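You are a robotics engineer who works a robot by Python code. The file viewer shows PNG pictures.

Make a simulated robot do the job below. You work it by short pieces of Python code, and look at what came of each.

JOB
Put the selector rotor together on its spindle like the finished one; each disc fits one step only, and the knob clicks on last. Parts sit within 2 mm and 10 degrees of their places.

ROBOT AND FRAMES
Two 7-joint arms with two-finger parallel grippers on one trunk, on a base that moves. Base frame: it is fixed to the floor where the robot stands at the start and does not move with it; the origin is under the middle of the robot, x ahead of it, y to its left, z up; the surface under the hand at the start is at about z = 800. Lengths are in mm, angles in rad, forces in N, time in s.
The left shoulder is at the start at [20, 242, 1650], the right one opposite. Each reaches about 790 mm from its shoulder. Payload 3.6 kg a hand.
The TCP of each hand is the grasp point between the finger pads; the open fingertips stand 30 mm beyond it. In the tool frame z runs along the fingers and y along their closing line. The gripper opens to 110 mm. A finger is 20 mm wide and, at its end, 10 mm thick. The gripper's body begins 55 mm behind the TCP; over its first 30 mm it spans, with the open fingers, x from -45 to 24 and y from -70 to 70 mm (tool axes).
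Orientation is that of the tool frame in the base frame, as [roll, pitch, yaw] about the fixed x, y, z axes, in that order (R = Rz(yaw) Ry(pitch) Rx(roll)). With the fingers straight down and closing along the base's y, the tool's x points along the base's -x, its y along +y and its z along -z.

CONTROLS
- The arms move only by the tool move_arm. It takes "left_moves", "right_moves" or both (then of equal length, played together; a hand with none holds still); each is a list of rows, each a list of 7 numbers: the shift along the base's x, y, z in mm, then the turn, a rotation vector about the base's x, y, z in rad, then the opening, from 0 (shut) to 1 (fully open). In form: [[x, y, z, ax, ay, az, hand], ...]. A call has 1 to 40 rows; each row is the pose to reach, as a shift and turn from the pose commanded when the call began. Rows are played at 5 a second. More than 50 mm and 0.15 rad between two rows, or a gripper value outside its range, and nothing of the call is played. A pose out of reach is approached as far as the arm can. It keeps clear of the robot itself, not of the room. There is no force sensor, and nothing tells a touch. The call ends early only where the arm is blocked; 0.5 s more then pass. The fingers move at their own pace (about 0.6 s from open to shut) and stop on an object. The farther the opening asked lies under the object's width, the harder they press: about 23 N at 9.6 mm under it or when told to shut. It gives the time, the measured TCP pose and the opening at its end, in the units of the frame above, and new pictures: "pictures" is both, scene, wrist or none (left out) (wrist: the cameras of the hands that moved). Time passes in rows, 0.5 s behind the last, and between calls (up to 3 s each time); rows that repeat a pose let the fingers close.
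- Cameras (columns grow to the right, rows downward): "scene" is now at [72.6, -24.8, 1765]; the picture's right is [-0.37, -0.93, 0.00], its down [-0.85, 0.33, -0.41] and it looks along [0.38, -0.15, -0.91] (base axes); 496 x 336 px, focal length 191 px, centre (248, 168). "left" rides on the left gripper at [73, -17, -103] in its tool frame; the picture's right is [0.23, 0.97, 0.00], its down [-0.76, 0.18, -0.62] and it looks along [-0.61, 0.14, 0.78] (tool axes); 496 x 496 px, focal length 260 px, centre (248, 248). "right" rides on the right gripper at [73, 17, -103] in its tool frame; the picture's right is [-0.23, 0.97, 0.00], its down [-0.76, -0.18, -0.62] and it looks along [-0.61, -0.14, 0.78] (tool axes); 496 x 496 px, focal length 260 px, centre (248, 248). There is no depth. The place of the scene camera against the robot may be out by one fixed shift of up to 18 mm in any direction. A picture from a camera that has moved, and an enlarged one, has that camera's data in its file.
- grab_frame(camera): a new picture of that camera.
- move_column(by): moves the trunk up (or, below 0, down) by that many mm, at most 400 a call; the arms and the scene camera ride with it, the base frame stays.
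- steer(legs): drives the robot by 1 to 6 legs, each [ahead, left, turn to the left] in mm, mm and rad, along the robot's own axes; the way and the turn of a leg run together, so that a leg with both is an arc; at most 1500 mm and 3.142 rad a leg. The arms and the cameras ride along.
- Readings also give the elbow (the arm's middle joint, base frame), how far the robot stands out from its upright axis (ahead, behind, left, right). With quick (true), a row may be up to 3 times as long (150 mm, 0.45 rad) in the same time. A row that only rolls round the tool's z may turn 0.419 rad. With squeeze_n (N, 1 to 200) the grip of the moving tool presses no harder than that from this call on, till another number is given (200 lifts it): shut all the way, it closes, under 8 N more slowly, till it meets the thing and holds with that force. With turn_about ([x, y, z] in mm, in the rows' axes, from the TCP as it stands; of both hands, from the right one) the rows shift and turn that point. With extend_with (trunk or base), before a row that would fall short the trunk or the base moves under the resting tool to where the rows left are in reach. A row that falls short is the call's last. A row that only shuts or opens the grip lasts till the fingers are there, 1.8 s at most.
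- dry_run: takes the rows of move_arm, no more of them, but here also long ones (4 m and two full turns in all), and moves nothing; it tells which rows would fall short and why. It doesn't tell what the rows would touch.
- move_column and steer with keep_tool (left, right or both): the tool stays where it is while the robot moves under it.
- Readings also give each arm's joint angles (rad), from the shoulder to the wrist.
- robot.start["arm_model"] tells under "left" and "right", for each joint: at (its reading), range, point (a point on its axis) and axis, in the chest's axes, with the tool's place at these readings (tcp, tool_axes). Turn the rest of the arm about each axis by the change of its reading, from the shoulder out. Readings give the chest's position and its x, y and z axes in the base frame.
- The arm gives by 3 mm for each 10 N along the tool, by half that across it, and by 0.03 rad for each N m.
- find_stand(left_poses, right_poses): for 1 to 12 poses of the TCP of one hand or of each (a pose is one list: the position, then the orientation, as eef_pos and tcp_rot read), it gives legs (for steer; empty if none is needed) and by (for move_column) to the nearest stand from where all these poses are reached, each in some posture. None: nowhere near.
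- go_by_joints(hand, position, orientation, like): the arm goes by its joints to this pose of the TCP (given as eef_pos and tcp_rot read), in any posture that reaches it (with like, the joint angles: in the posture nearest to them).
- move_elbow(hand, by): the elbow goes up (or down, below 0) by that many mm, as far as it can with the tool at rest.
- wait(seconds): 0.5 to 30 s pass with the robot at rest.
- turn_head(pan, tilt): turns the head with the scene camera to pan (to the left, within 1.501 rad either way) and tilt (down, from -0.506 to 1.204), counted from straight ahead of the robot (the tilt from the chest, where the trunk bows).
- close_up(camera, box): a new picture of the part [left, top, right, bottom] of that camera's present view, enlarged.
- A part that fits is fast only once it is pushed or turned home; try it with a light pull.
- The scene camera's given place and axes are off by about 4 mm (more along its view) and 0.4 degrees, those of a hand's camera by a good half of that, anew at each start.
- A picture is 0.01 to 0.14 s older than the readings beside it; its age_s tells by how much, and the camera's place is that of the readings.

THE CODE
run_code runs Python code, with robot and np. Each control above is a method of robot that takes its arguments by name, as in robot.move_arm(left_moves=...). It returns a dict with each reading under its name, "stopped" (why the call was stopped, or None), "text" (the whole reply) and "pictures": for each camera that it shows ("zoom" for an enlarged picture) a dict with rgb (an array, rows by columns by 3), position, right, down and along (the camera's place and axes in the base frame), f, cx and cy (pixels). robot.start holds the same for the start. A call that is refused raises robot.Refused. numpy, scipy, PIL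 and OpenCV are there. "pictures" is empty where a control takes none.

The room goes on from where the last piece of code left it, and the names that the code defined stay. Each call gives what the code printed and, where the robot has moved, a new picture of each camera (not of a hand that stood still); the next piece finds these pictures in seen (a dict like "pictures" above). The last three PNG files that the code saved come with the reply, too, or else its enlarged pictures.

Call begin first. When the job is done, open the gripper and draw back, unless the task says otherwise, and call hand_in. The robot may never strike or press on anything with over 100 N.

Request:
begin()

```text
The code runs in /workdir/runs/start0.
clock: 0.0
left_eef_pos: [345.3, 40.0, 1144.7]
left_tcp_rot: [-3.14, -0.002, 3.141]
left_finger_gap: 109.9
left_joint angles: [0.202, -0.077, -0.592, 1.407, 0.7, -1.977, 1.246]
left_elbow: [106.6, 201.5, 1352.9]
right_eef_pos: [354.6, -277.3, 1133.4]
right_tcp_rot: [-3.141, 0.001, -3.141]
right_finger_gap: 110.2
right_joint angles: [0.054, 0.138, -0.038, 1.557, 0.784, -1.963, 0.679]
right_elbow: [65.9, -281.3, 1341.4]
trunk travel left (down, up): [-763.0, 0.0]
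robot x, y, heading: [0.5, 4.3, -0.001]
stands out: [414.0, 271.0, 301.0, 347.0]
chest position: [0.9, -0.9, 1650.6]
chest axes: [[1.0, 0.0, 0.0008], [0.0, 1.0, 0.0001], [-0.0008, -0.0001, 1.0]]
head pan, tilt: [-0.374, 1.152]
at 0 s; pictures: scene, right, left
```

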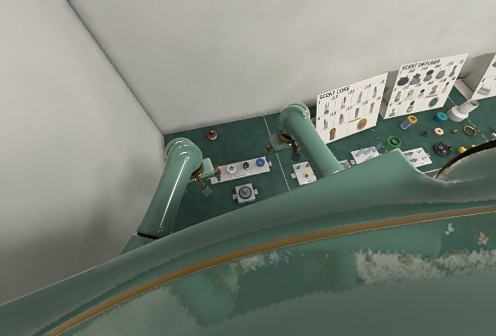

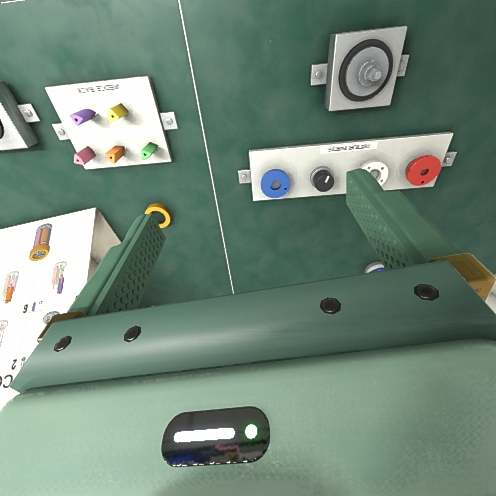

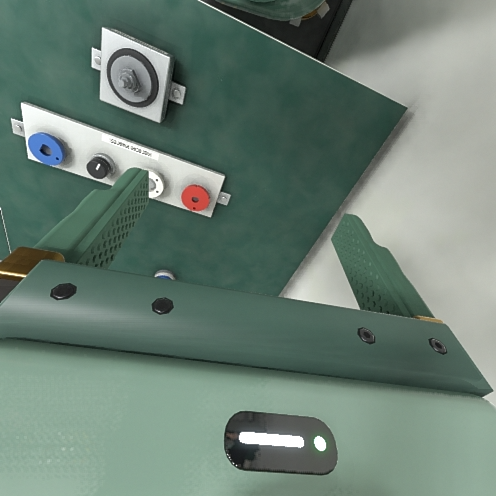

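```python
from PIL import Image
import json
print(robot.start.keys())
for k,v in robot.start['pictures'].items():
    print(k,{a:b for a,b in v.items() if a!='rgb'})
print(robot.start['arm_model'])
r=robot.close_up(camera='scene',box=[190,115,290,215]);Image.fromarray(r['pictures']['zoom']['rgb']).save('a.png')
print(r['text'])
r=robot.close_up(camera='right',box=[300,10,430,140]);Image.fromarray(r['pictures']['zoom']['rgb']).save('b.png')
r=robot.close_up(camera='right',box=[240,80,460,300]);Image.fromarray(r['pictures']['zoom']['rgb']).save('c.png')
print({a:b for a,b in r['pictures']['zoom'].items() if a!='rgb'}, r['pictures']['zoom']['rgb'].shape)
```

```text
dict_keys(['stopped', 'text', 'clock', 'left_eef_pos', 'left_tcp_rot', 'left_finger_gap', 'left_joint angles', 'left_elbow', 'right_eef_pos', 'right_tcp_rot', 'right_finger_gap', 'right_joint angles', 'right_elbow', 'trunk travel left (down, up)', 'robot x, y, heading', 'stands out', 'chest position', 'chest axes', 'head pan, tilt', 'pictures', 'arm_model'])
scene {'position': array([  72.6,  -24.8, 1765. ]), 'right': array([-0.3657, -0.9307,  0.    ]), 'down': array([-0.8505,  0.3341, -0.4063]), 'along': array([ 0.3781, -0.1486, -0.9138]), 'f': 190.6, 'cx': 248.0, 'cy': 168.0, 'age_s': 0.032}
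right {'position': array([ 282.5, -259. , 1235.6]), 'right': array([0.2259, 0.9741, 0.0011]), 'down': array([ 0.7628, -0.1775,  0.6218]), 'along': array([ 0.6059, -0.1396, -0.7831]), 'f': 259.7, 'cx': 248.0, 'cy': 248.0, 'age_s': 0.05}
left {'position': array([ 272.8,   22.5, 1247.1]), 'right': array([-2.272e-01,  9.738e-01,  8.000e-04]), 'down': array([0.761 , 0.177 , 0.6242]), 'along': array([ 0.6077,  0.1426, -0.7812]), 'f': 259.7, 'cx': 248.0, 'cy': 248.0, 'age_s': 0.052}
{'left': {'at': [0.20176, -0.07697, -0.59184, 1.40604, 0.70023, -1.97816, 1.24686], 'range': [[-1.15192, 2.96706], [-0.40143, 2.56563], [-2.56563, 2.56563], [0.03491, 2.51327], [-2.86234, 2.86234], [-2.86234, 2.86234], [-3.00197, 3.00197]], 'point': [[19.6, 173.8, 0.2], [19.6, 241.9, 0.2], [38.3, 234.7, -91.2], [105.4, 201.6, -298.4], [183.5, 150.3, -323.3], [345.3, 40.4, -314.4], [345.3, 40.4, -369.4]], 'axis': [[0.0, -1.0, 0.0001], [0.9797, 0.0, 0.2006], [-0.2, 0.077, 0.9768], [-0.5594, -0.8275, -0.0493], [-0.8263, 0.5613, -0.0456], [-0.8202, -0.2757, 0.5012], [0.0014, -0.0003, 1.0]], 'slides': [False, False, False, False, False, False, False], 'tcp': [345.1, 40.5, -504.4], 'tool_axes': [[-1.0, 0.0, 0.0014], [0.0, 1.0, 0.0003], [-0.0014, 0.0003, -1.0]]}, 'right': {'at': [0.05498, 0.13858, -0.0391, 1.55648, 0.7833, -1.96367, 0.67946], 'range': [[-1.15192, 2.96706], [-0.40143, 2.56563], [-2.56563, 2.56563], [0.03491, 2.51327], [-2.86234, 2.86234], [-2.86234, 2.86234], [-3.00197, 3.00197]], 'point': [[19.6, -173.5, 0.3], [19.6, -241.6, 0.3], [24.7, -254.5, -92.3], [65.7, -283.5, -306.8], [158.9, -284.2, -332.4], [354.5, -277.0, -325.4], [354.4, -277.0, -380.4]], 'axis': [[0.0, -1.0, 0.0001], [-0.9985, 0.0, -0.0552], [0.0546, -0.1382, -0.9889], [0.0314, -0.9896, 0.1401], [0.9987, 0.0368, 0.0356], [0.5435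, -0.6737, -0.5008], [-0.0012, -0.0001, -1.0]], 'slides': [False, False, False, False, False, False, False], 'tcp': [354.3, -277.0, -515.4], 'tool_axes': [[-1.0, 0.0001, 0.0013], [0.0001, 1.0, 0.0], [-0.0012, -0.0001, -1.0]]}}
3.36 times; it has an f, cx and cy of its own
{'position': array([ 282.5, -259. , 1235.6]), 'right': array([0.2259, 0.9741, 0.0011]), 'down': array([ 0.7628, -0.1775,  0.6218]), 'along': array([ 0.6059, -0.1396, -0.7831]), 'f': 585.5, 'cx': 18.0, 'cy': 378.8, 'age_s': 0.05} (496, 496, 3)
at 0 s; pictures: a.png, b.png, c.png
```

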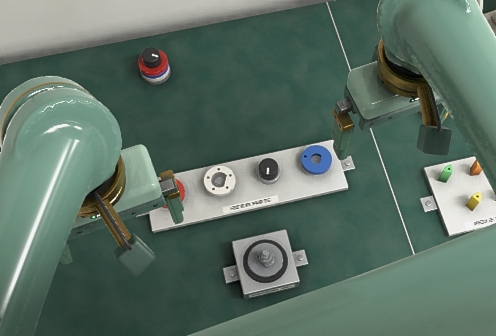

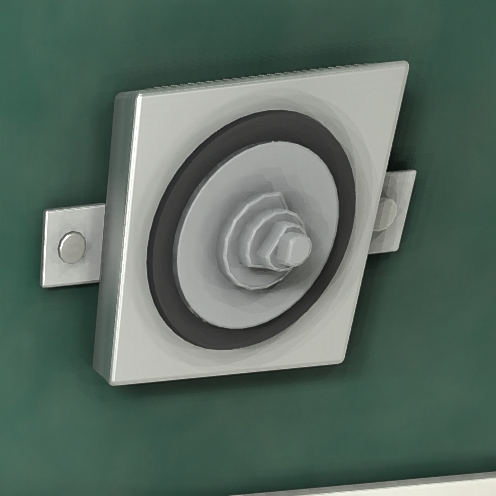

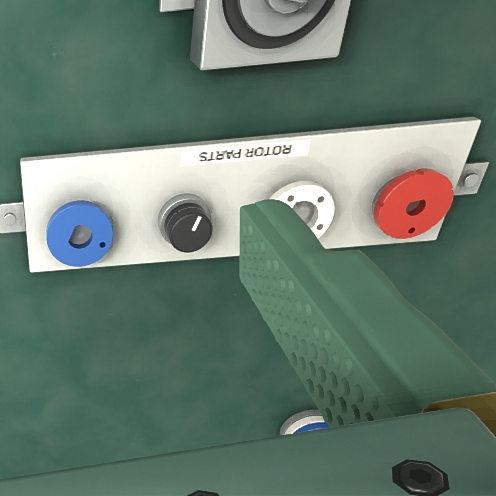

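```python
from scipy.spatial.transform import Rotation as Rot
import cv2
np.set_printoptions(precision=3,suppress=True,linewidth=160)
def ray(p,u,v):
    d=np.array(p['along'])+np.array(p['right'])*(u-p['cx'])/p['f']+np.array(p['down'])*(v-p['cy'])/p['f']
    return np.array(p['position'],float),d/np.linalg.norm(d)
def onz(p,u,v,z):
    o,d=ray(p,u,v); return o+d*(z-o[2])/d[2]
def proj(p,X):
    X=np.asarray(X,float)-p['position']
    w=X@p['along']
    return np.stack([p['cx']+p['f']*(X@p['right'])/w,p['cy']+p['f']*(X@p['down'])/w],-1)
def tri(obs):
    A=np.zeros((3,3));b=np.zeros(3)
    for p,u,v in obs:
        o,d=ray(p,u,v);M=np.eye(3)-np.outer(d,d);A+=M;b+=M@o
    X=np.linalg.solve(A,b)
    return X,[np.linalg.norm((np.eye(3)-np.outer(ray(p,u,v)[1],ray(p,u,v)[1]))@(X-p['position'])) for p,u,v in obs]
S=robot.start['pictures']
for n,(r_,l_) in dict(spindle=((377,75),(127,83)),blue=((275,184),(46,149)),knob=((323,180),(98,168)),red=((424,171),(195,199)),sample=((374,270),(165,277)),tab=((244,176),(17,127))).items():
    print(n,tri([(S['right'],*r_),(S['left'],*l_)]))
print(onz(S['scene'],212,134,850))
```

```text
spindle (array([ 347.692, -115.312,  863.784]), [np.float64(0.04142618168300334), np.float64(0.041426181682993495)])
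blue (array([ 474.509, -256.64 ,  829.677]), [np.float64(0.5676836161136902), np.float64(0.5676836161136785)])
knob (array([ 485.116, -178.717,  833.259]), [np.float64(1.8240611263236348), np.float64(1.8240611263235977)])
red (array([507.052, -18.851, 831.382]), [np.float64(1.5403148209952076), np.float64(1.5403148209950939)])
sample (array([747.295, -70.055, 803.269]), [np.float64(1.8533525420959962), np.float64(1.8533525420959618)])
tab (array([ 457.603, -305.997,  809.65 ]), [np.float64(0.7664113030223174), np.float64(0.7664113030223223)])
[723.935 -60.048 850.   ]
at 0 s; pictures: none, as the robot has not moved
```

```python
D=[np.pi,0,np.pi]
P=[[347,-115,850],[347,-115,960],[474,-257,825],[485,-179,825],[496,-98,825],[507,-19,825],[507,-19,930]]
r=robot.find_stand(right_poses=[p+D for p in P]);print(r['text'])
r=robot.find_stand(left_poses=[p+D for p in P]);print(r['text'])
r=robot.find_stand(right_poses=[p+D for p in P[:5]],left_poses=[p+D for p in [P[0],P[1],P[5],P[4]]]);print(r['text'])
for uv in [(200,2),(407,107),(280,297)]: print(onz(S['left'],*uv,800))
r=robot.close_up(camera='scene',box=[196,118,230,148]);Image.fromarray(r['pictures']['zoom']['rgb']).save('a.png')
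```

```text
legs: []
by: -500.0
legs: [[0.0, -75.0, 0.0], [0.0, 0.0, -0.262]]
by: -600.0
legs: [[0.0, -75.0, 0.0]]
by: -600.0
[249.621 -44.29  800.   ]
[294.933 279.155 800.   ]
[760.316 222.003 800.   ]
at 0 s; pictures: scene, a.png
```

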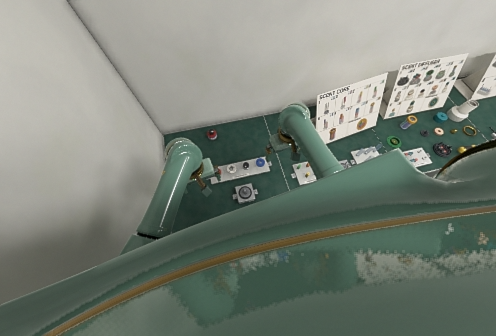

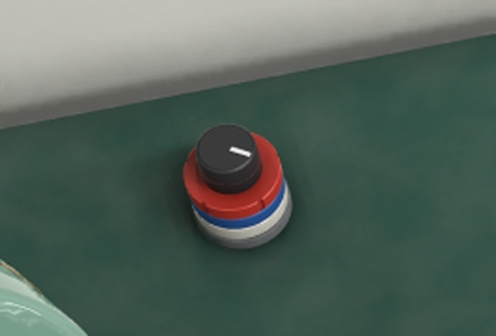

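```python
r=robot.move_column(by=-100);print(r['text'])
r=robot.move_column(by=-200,keep_tool='both');print(r['text'])
```

```text
clock: 1.8
left_eef_pos: [346.4, 39.8, 1046.3]
left_tcp_rot: [-3.14, 0.0, 3.141]
left_finger_gap: 109.9
left_joint angles: [0.201, -0.079, -0.588, 1.412, 0.698, -1.983, 1.246]
left_elbow: [103.1, 200.4, 1250.6]
right_eef_pos: [355.6, -276.9, 1033.7]
right_tcp_rot: [-3.141, 0.001, -3.141]
right_finger_gap: 110.2
right_joint angles: [0.059, 0.009, 0.103, 1.56, 0.653, -1.977, 0.546]
right_elbow: [66.7, -247.4, 1242.2]
trunk travel left (down, up): [-663.0, 100.0]
robot x, y, heading: [0.5, 4.3, -0.001]
stands out: [411.0, 271.0, 301.0, 347.0]
chest position: [-0.1, 0.0, 1550.4]
chest axes: [[1.0, 0.0, -0.0024], [0.0, 1.0, 0.0], [0.0024, 0.0, 1.0]]
head pan, tilt: [-0.374, 1.152]
clock: 2.6
left_eef_pos: [346.6, 39.9, 1046.1]
left_tcp_rot: [-3.14, -0.002, -3.14]
left_finger_gap: 109.9
left_joint angles: [0.194, -0.086, -0.578, 1.447, 0.714, -2.03, 1.264]
left_elbow: [104.0, 196.0, 1239.3]
left hand out of reach, approached as far as the arm can: row 1
right_eef_pos: [355.5, -277.2, 1033.3]
right_tcp_rot: [-3.141, 0.001, -3.141]
right_finger_gap: 110.2
right_joint angles: [0.059, -0.005, 0.119, 1.593, 0.663, -2.025, 0.557]
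right_elbow: [66.8, -243.7, 1231.1]
trunk travel left (down, up): [-651.0, 112.0]
robot x, y, heading: [0.5, 4.3, -0.001]
stands out: [412.0, 271.0, 300.0, 348.0]
chest position: [2.4, -0.0, 1541.1]
chest axes: [[1.0, 0.0, -0.0031], [0.0, 1.0, 0.0001], [0.0031, -0.0001, 1.0]]
head pan, tilt: [-0.374, 1.152]
at 3 s; pictures: scene, right, left
```

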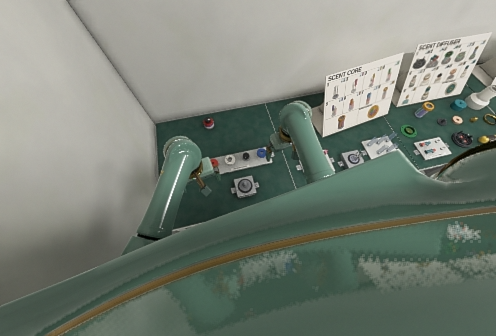

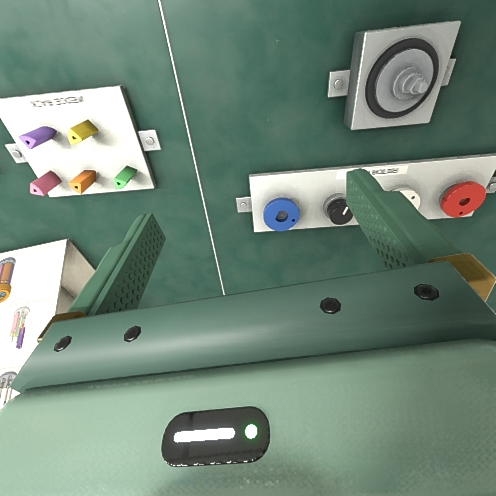

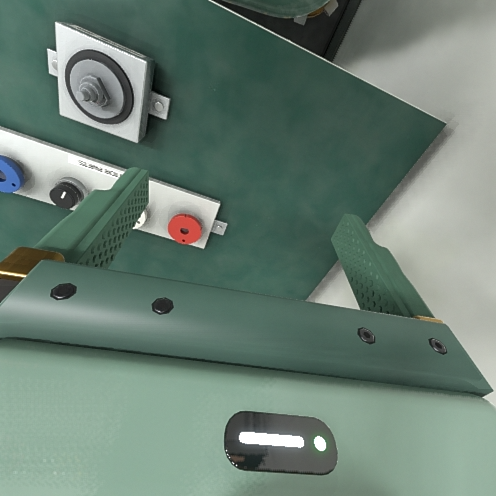

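```python
last=r
def upd(r):
    global last
    last=r; return r
def pose(h):
    return np.array(last[h+'_eef_pos'],float),Rot.from_euler('xyz',last[h+'_tcp_rot'])
GR={'left':1.0,'right':1.0}
def rows_to(h,pos,R,g=None,step=40,astep=0.12,n=None):
    p0,R0=pose(h)
    d=np.asarray(pos,float)-p0; rv=(R*R0.inv()).as_rotvec()
    if n is None: n=int(max(1,np.ceil(np.linalg.norm(d)/step),np.ceil(np.linalg.norm(rv)/astep)))
    g=GR[h] if g is None else g
    return [list(d*(i+1)/n)+list(rv*(i+1)/n)+[g] for i in range(n)]
def short(r,h):
    ex=[l for l in r['text'].split('\n') if not any(l.startswith(k) for k in ['clock','left_','right_','trunk travel','robot x','stands out','chest','head pan'])]
    print(h,r[h+'_eef_pos'],r[h+'_tcp_rot'],'gap',r[h+'_finger_gap'],'stopped',r['stopped'],ex)
def mv(h,pos,R=None,g=None,step=40,astep=0.12,quiet=False,**kw):
    if R is None: R=pose(h)[1]
    rows=rows_to(h,pos,R,g,step,astep)
    if g is not None: GR[h]=g
    r=upd(robot.move_arm(**{h+'_moves':rows},**kw))
    if not quiet: short(r,h)
    return r
def dry(h,pos,R):
    r=robot.dry_run(**{h+'_moves':rows_to(h,pos,R)});return r['text']
def Rd(yaw=0,pitch=0):
    # down, turned by yaw about z; pitch>0 tips the fingers back toward the robot
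    return Rot.from_euler('z',yaw)*Rot.from_euler('y',pitch)*Rot.from_euler('xyz',[np.pi,0,np.pi])
CAM={'right':(np.array([73,17,-103.]),np.array([-0.2259,0.9741,0]),np.array([-0.7628,-0.1775,-0.6218]),np.array([-0.6059,-0.1396,0.7831])),
     'left':(np.array([73,-17,-103.]),np.array([0.2272,0.9738,0]),np.array([-0.761,0.177,-0.6242]),np.array([-0.6077,0.1426,0.7812]))}
def save(p,name):
    Image.fromarray(p['rgb'] if isinstance(p,dict) else p).save(name)
def zoom(cam,X,half,name=None):
    p=robot.grab_frame(camera=cam)['pictures'][cam]
    u,v=proj(p,X)
    H,W=p['rgb'].shape[:2]
    u=min(max(u,half),W-half);v=min(max(v,half),H-half)
    z=robot.close_up(camera=cam,box=[int(round(u-half)),int(round(v-half)),int(round(u-half))+2*half,int(round(v-half))+2*half])['pictures']['zoom']
    if name: save(z,name)
    return z
print(dry('right',[347,-115,930],Rd()))
print(dry('right',[347,-115,950],Rd(0,0.6)))
print(dry('left',[420,100,1050],Rd()))
print(dry('left',[346,40,1080],Rd()))
```

```text
every row is in reach
right hand would fall short: row 6 (row 6: the arm is stretched; short by 20.0 mm and 0.07 rad; the last pose is in reach with the trunk moved by -100.0 mm; with extend_with the robot looks for a place from which the rows are in reach)
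every row is in reach
every row is in reach
at 3 s; pictures: scene
```

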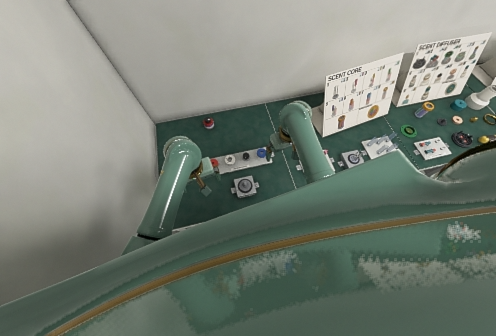

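```python
mv('left',[400,110,1150],Rd())
mv('right',[400,-260,1150],Rd())
r=upd(robot.move_column(by=-130));print(r['text'])
print(dry('left',[400,110,1150],Rd()))
print(dry('right',[400,-260,1150],Rd()))
```

```text
left [397.2, 110.5, 1148.6] [-3.138, 0.0, 3.141] gap 109.9 stopped None ["left joints allow a turn about the tool's z of: [4.712, 0.0]"]
right [399.2, -259.5, 1149.6] [-3.141, 0.001, -3.141] gap 110.2 stopped None ["right joints allow a turn about the tool's z of: [0.0, -4.363]"]
clock: 7.1
left_eef_pos: [398.9, 110.1, 1019.7]
left_tcp_rot: [-3.14, 0.0, 3.141]
left_finger_gap: 109.9
left_joint angles: [0.304, -0.098, -0.326, 1.695, 1.101, -2.644, 1.442]
left_elbow: [139.6, 201.6, 1120.1]
right_eef_pos: [398.7, -259.1, 1021.3]
right_tcp_rot: [-3.141, 0.001, -3.141]
right_finger_gap: 110.2
right_joint angles: [0.269, -0.14, 0.182, 1.791, 0.937, -2.683, 0.906]
right_elbow: [130.5, -204.4, 1116.2]
trunk travel left (down, up): [-521.0, 242.0]
robot x, y, heading: [0.5, 4.3, -0.001]
stands out: [458.0, 271.0, 300.0, 330.0]
chest position: [7.1, -0.1, 1409.2]
chest axes: [[0.9998, 0.0, -0.0212], [0.0, 1.0, 0.0001], [0.0212, -0.0001, 0.9998]]
head pan, tilt: [-0.374, 1.152]
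every row is in reach
every row is in reach
at 7 s; pictures: scene, right, left
```

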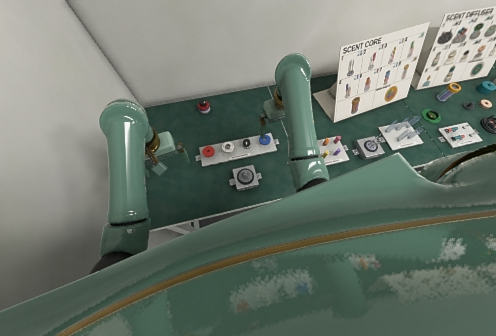

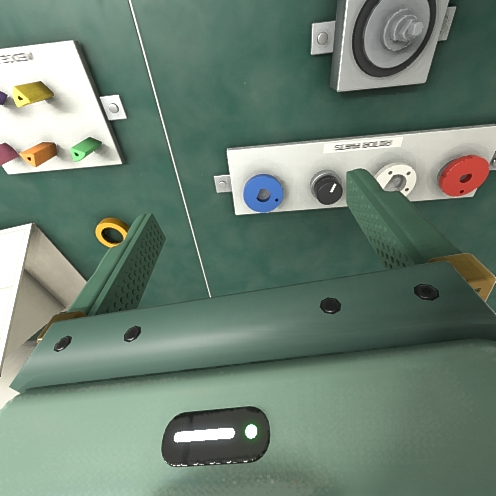

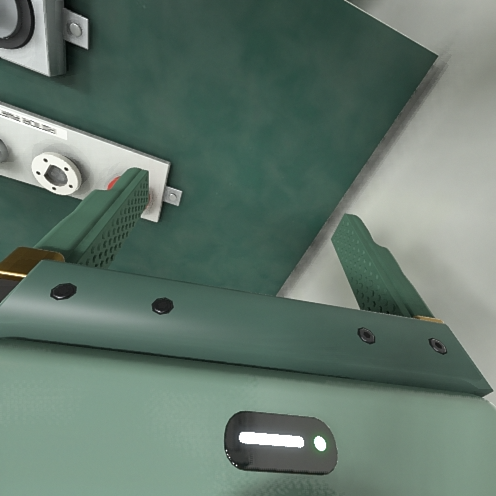

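```python
for p in P: print(p,dry('right',p,Rd()))
print(dry('right',[347,-115,950],Rd(0,0.6)))
```

```text
[347, -115, 850] every row is in reach
[347, -115, 960] every row is in reach
[474, -257, 825] every row is in reach
[485, -179, 825] right hand would fall short: row 6 (row 6: the arm is stretched; short by 4.0 mm and 0.0 rad; the last pose is in reach with the trunk moved by -100.0 mm; with extend_with the robot looks for a place from which the rows are in reach)
[496, -98, 825] right hand would fall short: row 7 (row 7: the arm is stretched; short by 30.0 mm and 0.0 rad; the last pose is in reach with the trunk moved by -100.0 mm; with extend_with the robot looks for a place from which the rows are in reach)
[507, -19, 825] right hand would fall short: row 8, 9 (row 8: the arm is stretched; short by 32.0 mm and 0.0 rad; the last pose is in reach with the trunk moved by -150.0 mm; with extend_with the robot looks for a place from which the rows are in reach)
[507, -19, 930] every row is in reach
every row is in reach
at 7 s; pictures: scene
```

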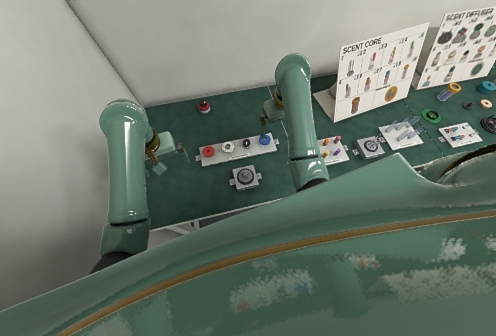

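```python
def campose(h,target,dist,along=(0,0,-1),right=(0,1,0)):
    c,cr,cd,ca=CAM[h]
    a=np.array(along,float);a/=np.linalg.norm(a)
    rr=np.array(right,float);rr-=a*(rr@a);rr/=np.linalg.norm(rr)
    dd=np.cross(a,rr)
    R=Rot.from_matrix(np.stack([rr,dd,a],1)@np.stack([cr,cd,ca],1).T)
    cp=np.array(target,float)-a*dist
    return cp-R.apply(c),R
def aim(h,target,dist,R):
    c,cr,cd,ca=CAM[h]
    return np.array(target,float)-R.apply(ca)*dist-R.apply(c),R
p_,R_=campose('right',[347,-115,865],195)
print(p_,R_.as_euler('xyz'),dry('right',p_,R_))
mv('right',p_+[0,0,50],R_)
mv('right',p_,R_)
V={}
V['sp_top']=zoom('right',[347,-115,855],42,'a.png')
```

```text
[ 341.655 -115.127  932.727] [ 2.965 -0.651 -2.854] every row is in reach
right [340.7, -117.4, 981.9] [2.967, -0.653, -2.861] gap 110.2 stopped None ["right joints allow a turn about the tool's z of: [2.094, -4.712]"]
right [343.6, -114.6, 933.2] [2.965, -0.654, -2.851] gap 110.2 stopped None ["right joints allow a turn about the tool's z of: [1.92, -4.538]"]
at 11 s; pictures: scene, right, a.png
```

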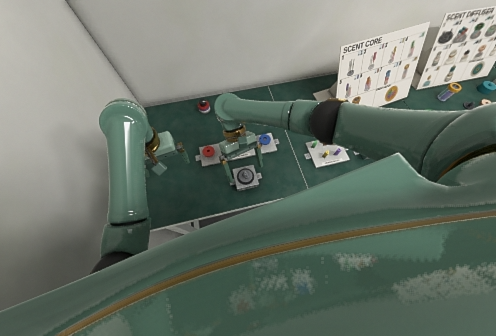

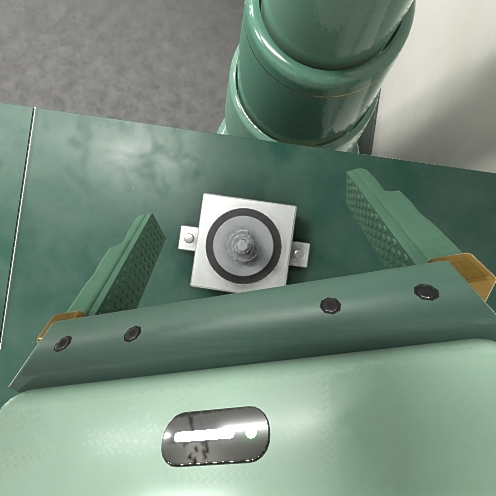

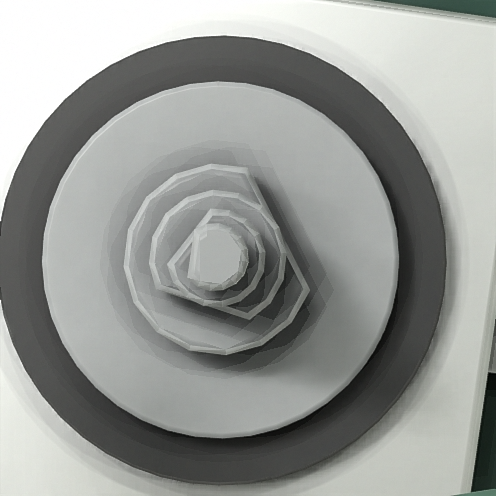

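```python
p_,R_=campose('right',[347,-118,865],165)
mv('right',p_,R_)
V['sp_top2']=z=zoom('right',[347,-118,850],24)
def enh(im,lo=1,hi=99,s=2):
    im=im['rgb'] if isinstance(im,dict) else im
    a,b=np.percentile(im,[lo,hi]);o=np.clip((im.astype(float)-a)/(b-a)*255,0,255).astype(np.uint8)
    return cv2.resize(o,None,fx=s,fy=s,interpolation=cv2.INTER_CUBIC)
save(enh(z),'a.png')
print({a:b for a,b in z.items() if a!='rgb'})
```

```text
right [340.9, -116.9, 903.6] [2.959, -0.651, -2.846] gap 110.2 stopped None ["right joints allow a turn about the tool's z of: [1.92, -4.189]"]
{'position': array([ 346.1, -116.1, 1030.6]), 'right': array([-0.002,  1.   ,  0.001]), 'down': array([1.   , 0.002, 0.   ]), 'along': array([ 0.   ,  0.001, -1.   ]), 'f': 2683.6, 'cx': 279.0, 'cy': 237.7, 'age_s': 0.048}
at 12 s; pictures: scene, right, a.png
```

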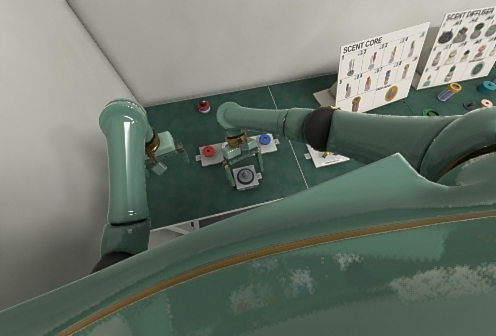

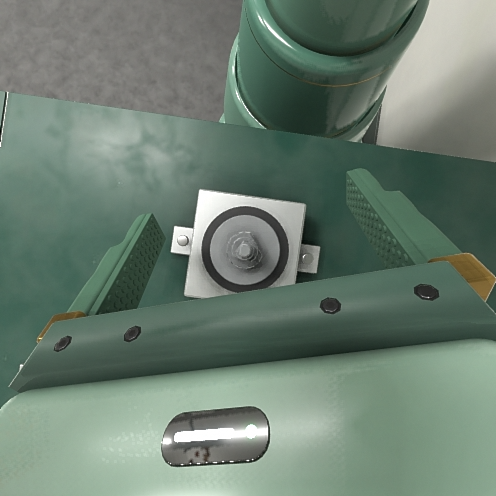

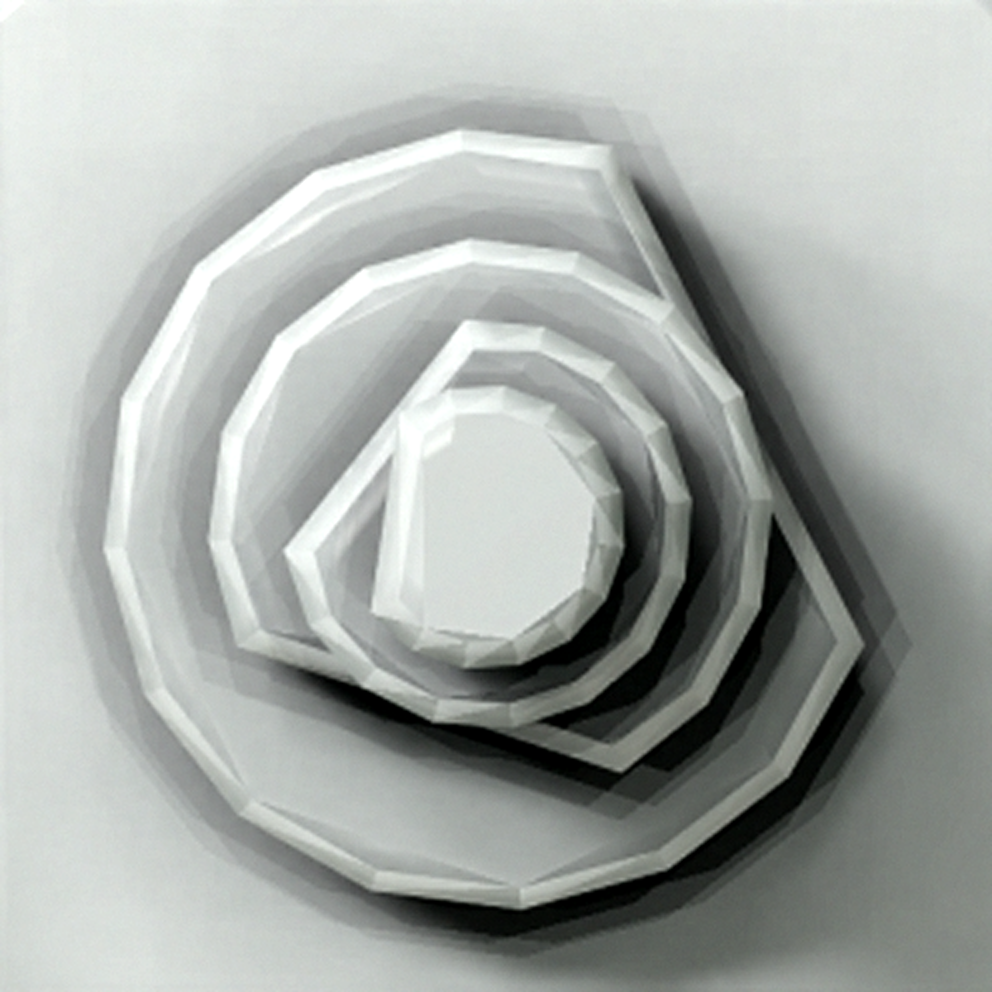

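```python
def rec(key,h,X,half,name=None,**kw):
    z=zoom(h,X,half); z['h']=h; z['tcp'],z['R']=pose(h); V[key]=z
    if name: save(enh(z,**kw),name)
    return z
V['sp_top2'].update(h='right',tcp=pose('right')[0],R=pose('right')[1])
SP=np.array([346.,-118,850])
mv('right',[345,-118,935],Rd(0))
p_,R_=aim('right',SP,195,Rd(0)); print(p_)
mv('right',[p_[0],p_[1],935],R_);mv('right',p_,R_)
rec('sp_y0','right',SP,41,'a.png')
p_,R_=aim('right',SP,195,Rd(1.2)); print(p_,dry('right',p_+[0,0,30],R_))
```

```text
right [346.2, -118.2, 933.8] [3.14, 0.007, 3.137] gap 110.2 stopped None ["right joints allow a turn about the tool's z of: [1.396, -4.712]"]
[ 300.85  -107.778  899.705]
right [299.3, -108.3, 933.4] [-3.138, -0.006, 3.138] gap 110.2 stopped None ["right joints allow a turn about the tool's z of: [1.745, -4.887]"]
right [300.3, -108.0, 900.7] [3.141, 0.005, -3.135] gap 110.2 stopped None ["right joints allow a turn about the tool's z of: [1.92, -5.061]"]
[ 320.112 -156.378  899.705] every row is in reach
at 15 s; pictures: scene, right, a.png
```

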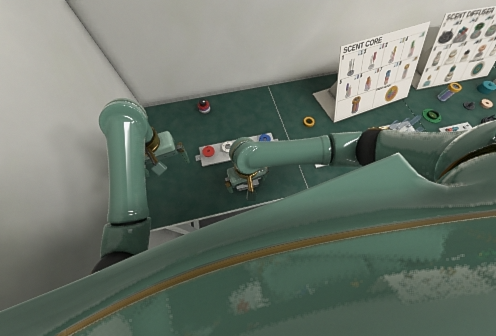

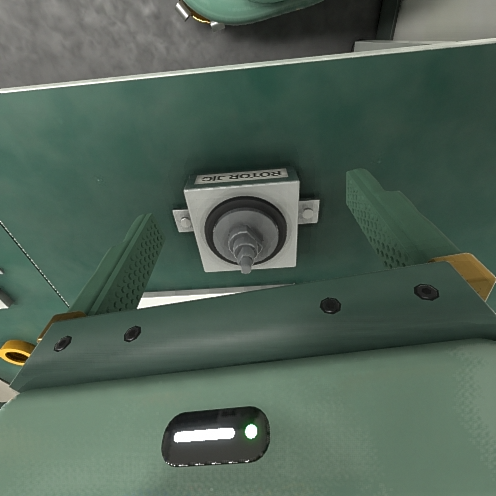

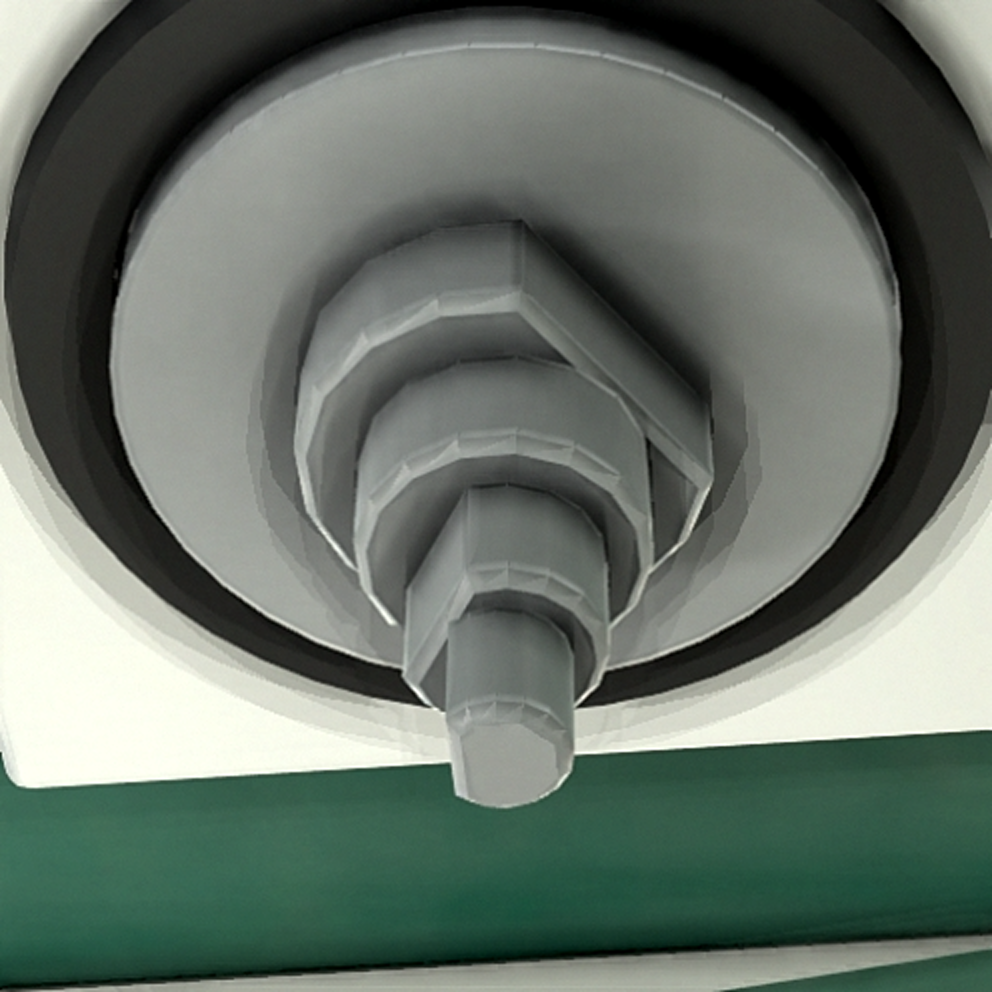

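```python
SP=np.array([346.,-118,853])
mv('right',[310,-120,935],Rd(0))
p_,R_=aim('right',SP,205,Rd(1.2))
mv('right',p_+[0,0,25],R_);mv('right',p_,R_)
rec('sp_yp','right',SP,41,'a.png')
mv('right',p_+[0,0,25],R_)
p_,R_=aim('right',SP,205,Rd(-1.2)); t=dry('right',p_+[0,0,25],R_);print(t)
if t.startswith('every'):
    mv('right',p_+[0,0,25],R_);mv('right',p_,R_)
    rec('sp_ym','right',SP,41,'b.png')
```

```text
right [309.8, -120.8, 934.5] [3.134, -0.001, 3.141] gap 110.2 stopped None ["right joints allow a turn about the tool's z of: [1.745, -4.887]"]
right [317.8, -159.3, 935.2] [-3.137, 0.0, -1.943] gap 110.2 stopped None ["right joints allow a turn about the tool's z of: [2.618, -3.665]"]
right [315.7, -162.2, 911.5] [-3.137, 0.0, -1.943] gap 110.2 stopped None ["right joints allow a turn about the tool's z of: [3.142, -3.491]"]
right [315.4, -161.7, 935.5] [3.138, 0.001, -1.943] gap 110.2 stopped None ["right joints allow a turn about the tool's z of: [2.618, -3.491]"]
every row is in reach
right [340.8, -64.9, 934.6] [-3.138, 0.0, 1.941] gap 110.2 stopped None ["right joints allow a turn about the tool's z of: [0.524, -5.934]"]
right [338.7, -66.9, 911.5] [3.137, 0.001, 1.944] gap 110.2 stopped None ["right joints allow a turn about the tool's z of: [0.524, -5.934]"]
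at 25 s; pictures: scene, right, a.png, b.png
```

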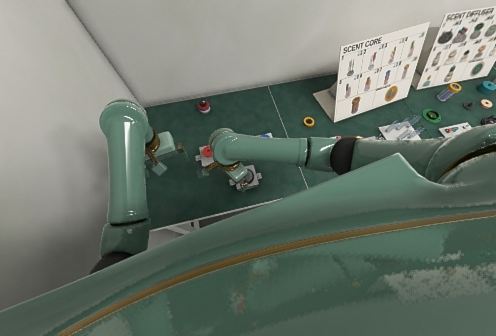

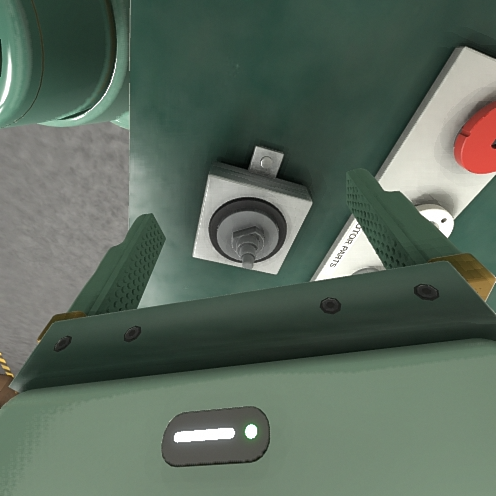

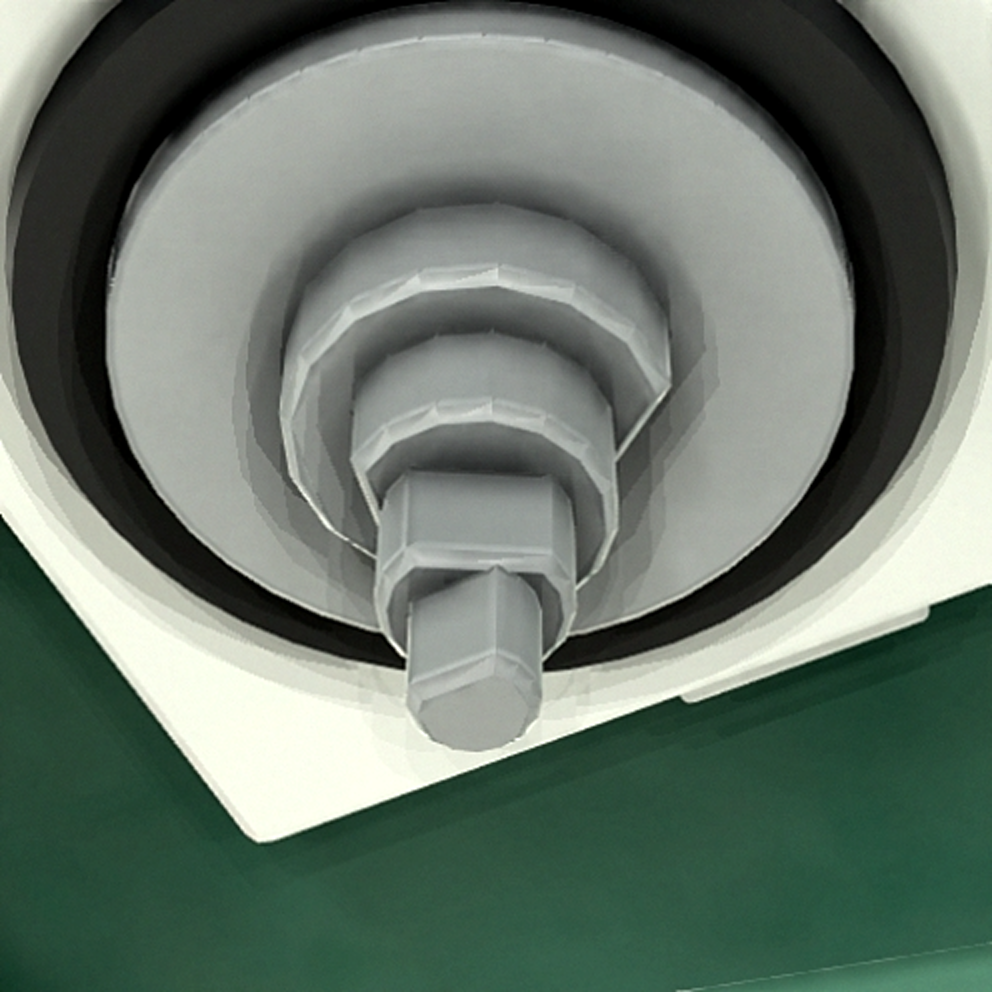

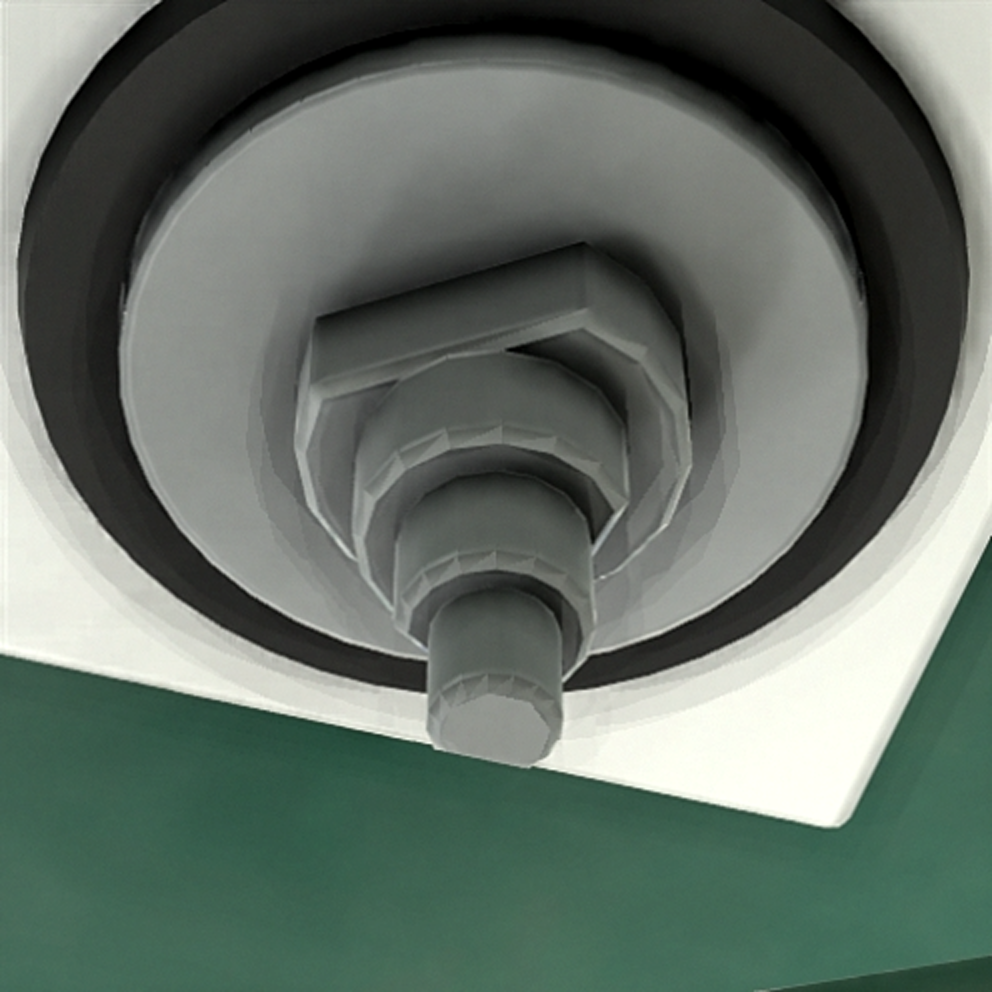

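```python
from scipy.optimize import least_squares
CAL={'right':np.zeros(6),'left':np.zeros(6)}
def cal(p,c=None,dv=None):
    c=CAL[p['h']] if c is None else c
    q=dict(p); B=np.stack([p['right'],p['down'],p['along']],1)
    U,_,Vt=np.linalg.svd(B);B=U@Vt
    q['position']=np.array(p['position'])+B@c[:3]
    B2=B@Rot.from_rotvec(c[3:]).as_matrix()
    if dv is not None: q['position']=q['position']+dv
    q['right'],q['down'],q['along']=B2.T
    return q
def pt(cx,cy,r,a,z): return np.array([cx+r*np.cos(np.radians(a)),cy+r*np.sin(np.radians(a)),z])
# obs: view,step,side(+-1 or 0 centre),level('b' base,'t' top under chamfer),u,v
O=[('sp_y0',1,1,'b',523,221),('sp_y0',1,1,'t',521,288),('sp_y0',1,-1,'b',708,402),('sp_y0',3,-1,'b',467,488),('sp_y0',3,1,'b',408,590),('sp_y0',4,0,'T',508,760),('sp_y0',3,-1,'t',467,570),
('sp_yp',3,1,'b',404,473),('sp_yp',3,-1,'b',553,476),('sp_yp',4,-1,'b',497,567),('sp_yp',4,-1,'t',496,655),('sp_yp',1,1,'t',670,380),('sp_yp',4,0,'T',474,712),('sp_yp',3,1,'t',404,545),('sp_yp',3,-1,'t',553,548),
('sp_ym',1,1,'b',316,319),('sp_ym',1,-1,'b',585,242),('sp_ym',1,-1,'t',587,308),('sp_ym',1,1,'t',311,385),('sp_ym',2,1,'t',629,497),('sp_ym',4,0,'T',494,728),
('sp_top2',1,1,'t',608,146),('sp_top2',1,-1,'t',864,646),('sp_top2',2,-1,'t',240,648),('sp_top2',2,1,'t',624,772),('sp_top2',3,1,'t',285,552),('sp_top2',3,-1,'t',461,321),('sp_top2',4,1,'t',372,610),('sp_top2',4,-1,'t',398,410),('sp_top2',4,0,'T',483,527)]
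RIM={'sp_y0':[(112,360),(505,44),(900,320),(230,133),(725,100),(200,562),(815,550),(660,656)],
     'sp_yp':[(107,340),(470,36),(854,310),(300,68),(660,70),(200,545),(760,540)],
     'sp_ym':[(119,345),(490,62),(867,345),(250,132),(210,563),(770,563),(620,654)]}
views=['sp_y0','sp_yp','sp_ym','sp_top2']
def res(x):
    cx,cy=x[:2];z=x[2:7];r=x[7:11];a=x[11:15];rf=x[15];ha=x[16];c=x[17:23];dv=x[23:].reshape(-1,3)
    Q={k:cal(V[k],c,dv[i]) for i,k in enumerate(views)};o=[]
    for k,s,sd,lv,u,v in O:
        zz={'b':z[s-1],'t':z[s]-1.0,'T':z[s]}[lv]
        X=pt(cx,cy,r[s-1] if sd else 0,a[s-1]+ha*sd,zz)
        o+=list((proj(Q[k],X)*2-[u,v])/3)
    for k,L in RIM.items():
        for u,v in L:
            X=onz(Q[k],u/2,v/2,z[0]);o.append((np.hypot(X[0]-cx,X[1]-cy)-rf)/0.25)
    return np.r_[o,c[:3]/2.5,c[3:]/0.005,dv.ravel()/0.4]
x0=np.r_[346,-118,835,845,855,865,875,13.4,9.5,6.5,4,117,-18,-127,-97,26,45,np.zeros(6),np.zeros(12)]
s=least_squares(res,x0);x=s.x
print('c',x[:2],'z',x[2:7],'r',x[7:11],'a',x[11:15],'rf,ha',x[15:17],'cal',x[17:23]);print(x[23:].reshape(-1,3));print(s.fun[:60].reshape(-1,2).T*3, s.fun[60:82])
print(np.sqrt(np.diag(np.linalg.inv(s.jac.T@s.jac)))[:23])
```

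```text
c [ 346.33  -118.181] z [836.899 845.671 854.933 863.588 872.598] r [13.472  9.296  6.393  4.152] a [ 116.962  -17.455 -127.125  -98.103] rf,ha [25.969 45.789] cal [ 0.203 -0.855 -0.023  0.002 -0.     0.003]
[[-0.277 -0.943  0.599]
 [-0.22   0.651 -0.194]
 [ 0.571  0.492 -0.257]
 [-0.074 -0.199 -0.148]]
[[-2.16  -0.17   0.901  0.823  0.757 -4.465 -0.921  3.882 -2.22   0.41   1.112  0.234  0.421  0.856 -0.858 -0.443 -0.993  0.317 -0.014  0.304  2.34   0.262
  -2.164 -2.059  0.619 -0.109  0.453  0.234  2.343 -0.311]
 [-4.634 -1.139  1.738 -1.622  2.484  2.081 -1.791 -3.092 -0.921 -1.776 -4.551  3.22  -1.966  0.68   2.92  -1.086 -1.031 -1.107 -0.113  3.225  4.416  1.484
  -1.614  0.572 -2.372  1.872 -0.941  0.827  1.726 -1.813]] [-0.626 -0.175  0.498 -0.091 -0.637 -0.514 -2.659 -0.115 -0.936  0.092  0.728  1.111  1.337  0.443 -0.726  0.269 -0.516  0.188  0.403  0.282 -0.705  2.35 ]
[0.289 0.312 0.85  0.809 0.78  0.768 0.771 0.188 0.148 0.103 0.089 0.339 0.513 0.54  0.914 0.324 0.19  0.587 0.663 2.417 0.003 0.003 0.004]
at 25 s; pictures: none, as the robot has not moved
```

```python
CAL['right']=x[17:23].copy(); SPX=x.copy()
mv('right',[360,-90,950],Rd(-0.9))
mv('right',[430,-160,1100],Rd(0))
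mv('left',[420,120,1150],Rd(0))
r=upd(robot.move_column(by=-150));print(r['text'])
```

```text
right [360.0, -90.7, 949.4] [-3.14, -0.002, 2.244] gap 110.2 stopped None ["right joints allow a turn about the tool's z of: [0.873, -5.585]"]
right [431.3, -160.6, 1100.2] [3.134, 0.001, -3.139] gap 110.2 stopped None ["right joints allow a turn about the tool's z of: [1.222, -4.887]"]
left [398.2, 106.4, 1018.5] [3.142, -0.002, 3.141] gap 109.9 stopped stopped in row 1 (left hand): the arm was blocked; the commanded pose is now the measured one ["left joints allow a turn about the tool's z of: [4.712, -1.222]", 'stopped in row 1 (left hand): the arm was blocked; the commanded pose is now the measured one']
clock: 31.3
left_eef_pos: [397.5, 102.1, 1008.2]
left_tcp_rot: [-3.138, -0.003, 3.141]
left_finger_gap: 109.9
left_joint angles: [0.375, 0.059, -0.511, 1.7, 1.304, -2.597, 1.628]
left_elbow: [159.6, 243.4, 1111.4]
right_eef_pos: [430.7, -159.5, 1087.8]
right_tcp_rot: [3.134, 0.001, -3.141]
right_finger_gap: 110.2
right_joint angles: [1.007, 0.593, -1.166, 1.763, 1.822, -2.093, 1.752]
right_elbow: [265.2, -393.9, 1256.5]
trunk travel left (down, up): [-510.0, 253.0]
robot x, y, heading: [0.6, 4.4, -0.001]
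stands out: [486.0, 271.0, 306.0, 468.0]
chest position: [8.1, 0.1, 1396.4]
chest axes: [[0.9997, -0.0001, -0.0247], [0.0001, 1.0, 0.0006], [0.0247, -0.0006, 0.9997]]
head pan, tilt: [-0.375, 1.152]
stopped: the arm was blocked; the commanded pose is now the measured one
at 31 s; pictures: scene, right, left
```

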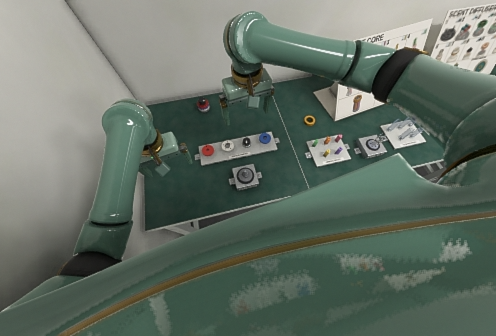

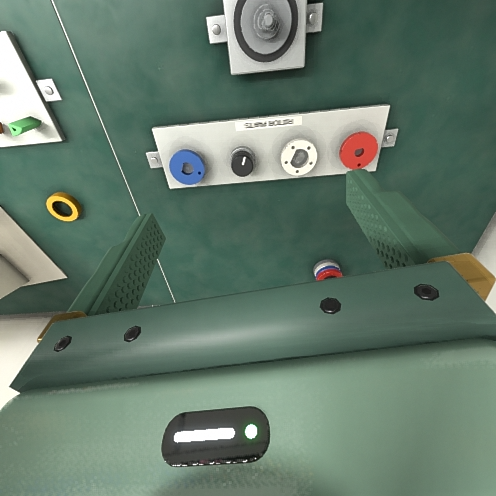

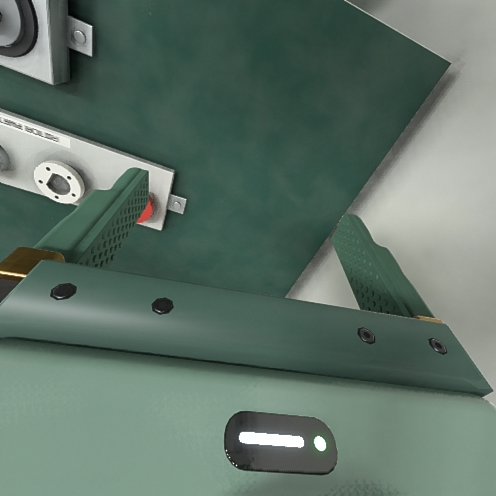

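```python
r=upd(robot.move_elbow(hand='left',by=-12));print(r['text'])
r=upd(robot.turn_head(pan=0.9,tilt=0.95));save(r['pictures']['scene'],'a.png')
```

```text
clock: 31.7
left_eef_pos: [397.9, 102.3, 1008.3]
left_tcp_rot: [-3.138, -0.003, 3.141]
left_finger_gap: 109.9
left_joint angles: [0.375, 0.059, -0.513, 1.7, 1.304, -2.597, 1.628]
left_elbow: [159.5, 245.4, 1111.4]
right_eef_pos: [430.9, -159.3, 1087.7]
right_tcp_rot: [3.136, -0.001, 3.141]
right_finger_gap: 110.2
right_joint angles: [1.007, 0.593, -1.166, 1.763, 1.824, -2.094, 1.752]
right_elbow: [265.2, -393.9, 1256.5]
trunk travel left (down, up): [-510.0, 253.0]
robot x, y, heading: [0.5, 4.3, -0.001]
stands out: [486.0, 271.0, 307.0, 467.0]
chest position: [8.3, 0.3, 1396.4]
chest axes: [[0.9997, 0.0, -0.025], [0.0, 1.0, 0.0004], [0.025, -0.0004, 0.9997]]
head pan, tilt: [-0.375, 1.152]
at 34 s; pictures: scene, a.png
```

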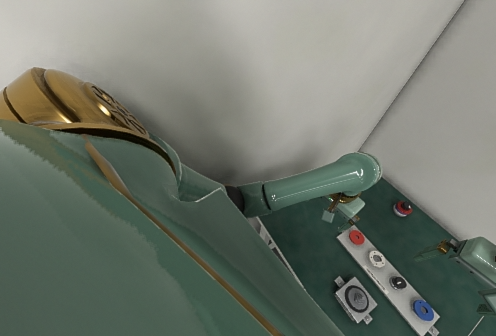

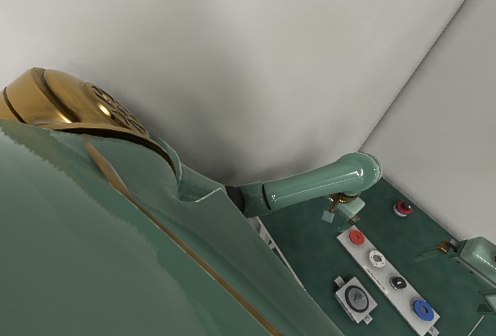

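```python
r=upd(robot.steer(legs=[[0,-50,0]]));print(r['text'])
```

```text
clock: 34.9
left_eef_pos: [396.9, 52.1, 1006.6]
left_tcp_rot: [-3.14, -0.003, 3.141]
left_finger_gap: 109.9
left_joint angles: [0.375, 0.059, -0.513, 1.7, 1.304, -2.597, 1.628]
left_elbow: [163.7, 195.5, 1111.8]
right_eef_pos: [431.8, -209.8, 1087.0]
right_tcp_rot: [3.134, 0.0, -3.141]
right_finger_gap: 110.2
right_joint angles: [1.007, 0.593, -1.166, 1.763, 1.822, -2.094, 1.752]
right_elbow: [262.4, -443.7, 1253.3]
trunk travel left (down, up): [-510.0, 253.0]
robot x, y, heading: [1.2, -46.6, -0.003]
stands out: [486.0, 271.0, 306.0, 469.0]
chest position: [8.8, -52.2, 1397.0]
chest axes: [[0.9997, -0.0002, -0.0252], [0.0003, 1.0, 0.0016], [0.0252, -0.0016, 0.9997]]
head pan, tilt: [0.901, 0.949]
at 35 s; pictures: scene, right, left
```

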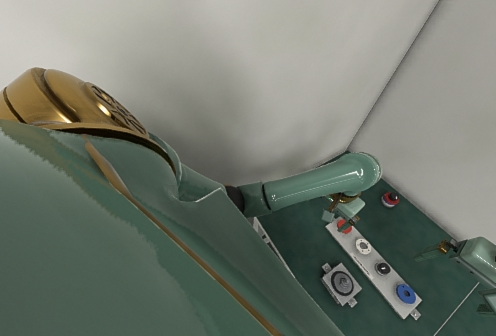

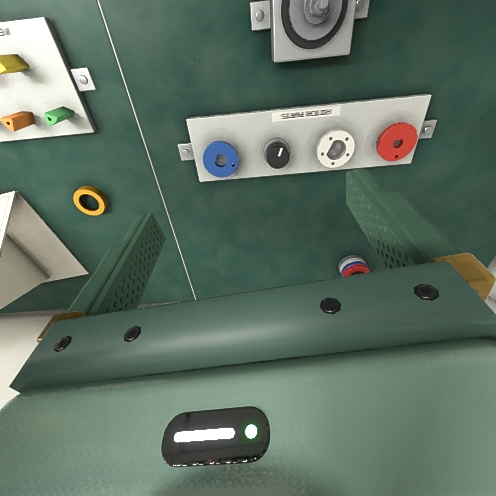

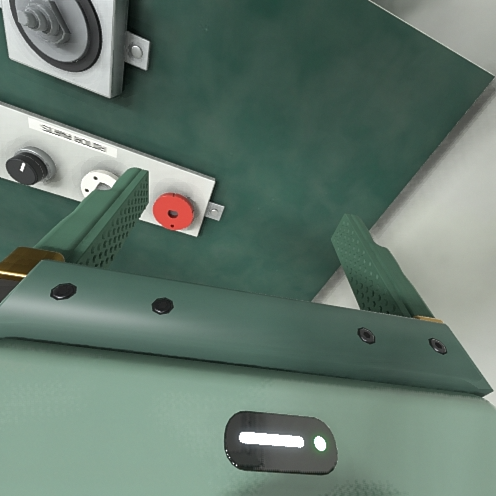

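```python
def safe_left(pos,R,g=None,step=15,astep=0.08,ymax=222):
    p0,R0=pose('left');d=np.asarray(pos,float)-p0;rv=(R*R0.inv()).as_rotvec()
    n=int(max(1,np.ceil(np.linalg.norm(d)/step),np.ceil(np.linalg.norm(rv)/astep)))
    for i in range(n):
        r=mv('left',p0+d*(i+1)/n,Rot.from_rotvec(rv*(i+1)/n)*R0,g,quiet=True)
        print(i,r['left_eef_pos'],'elbow',r['left_elbow'],'q6',r['left_joint angles'][5],r['stopped'])
        if r['stopped'] or r['left_elbow'][1]>ymax: print('halt');return False
    return True
safe_left([500,70,1060],Rd(0,-0.75))
```

```text
0 [406.7, 56.1, 1013.6] elbow [163.0, 206.6, 1116.7] q6 -2.492 None
1 [417.5, 54.4, 1017.3] elbow [163.8, 210.8, 1114.9] q6 -2.375 None
2 [428.8, 58.3, 1022.8] elbow [164.8, 222.1, 1115.9] q6 -2.293 None
halt
at 37 s; pictures: scene, left
```

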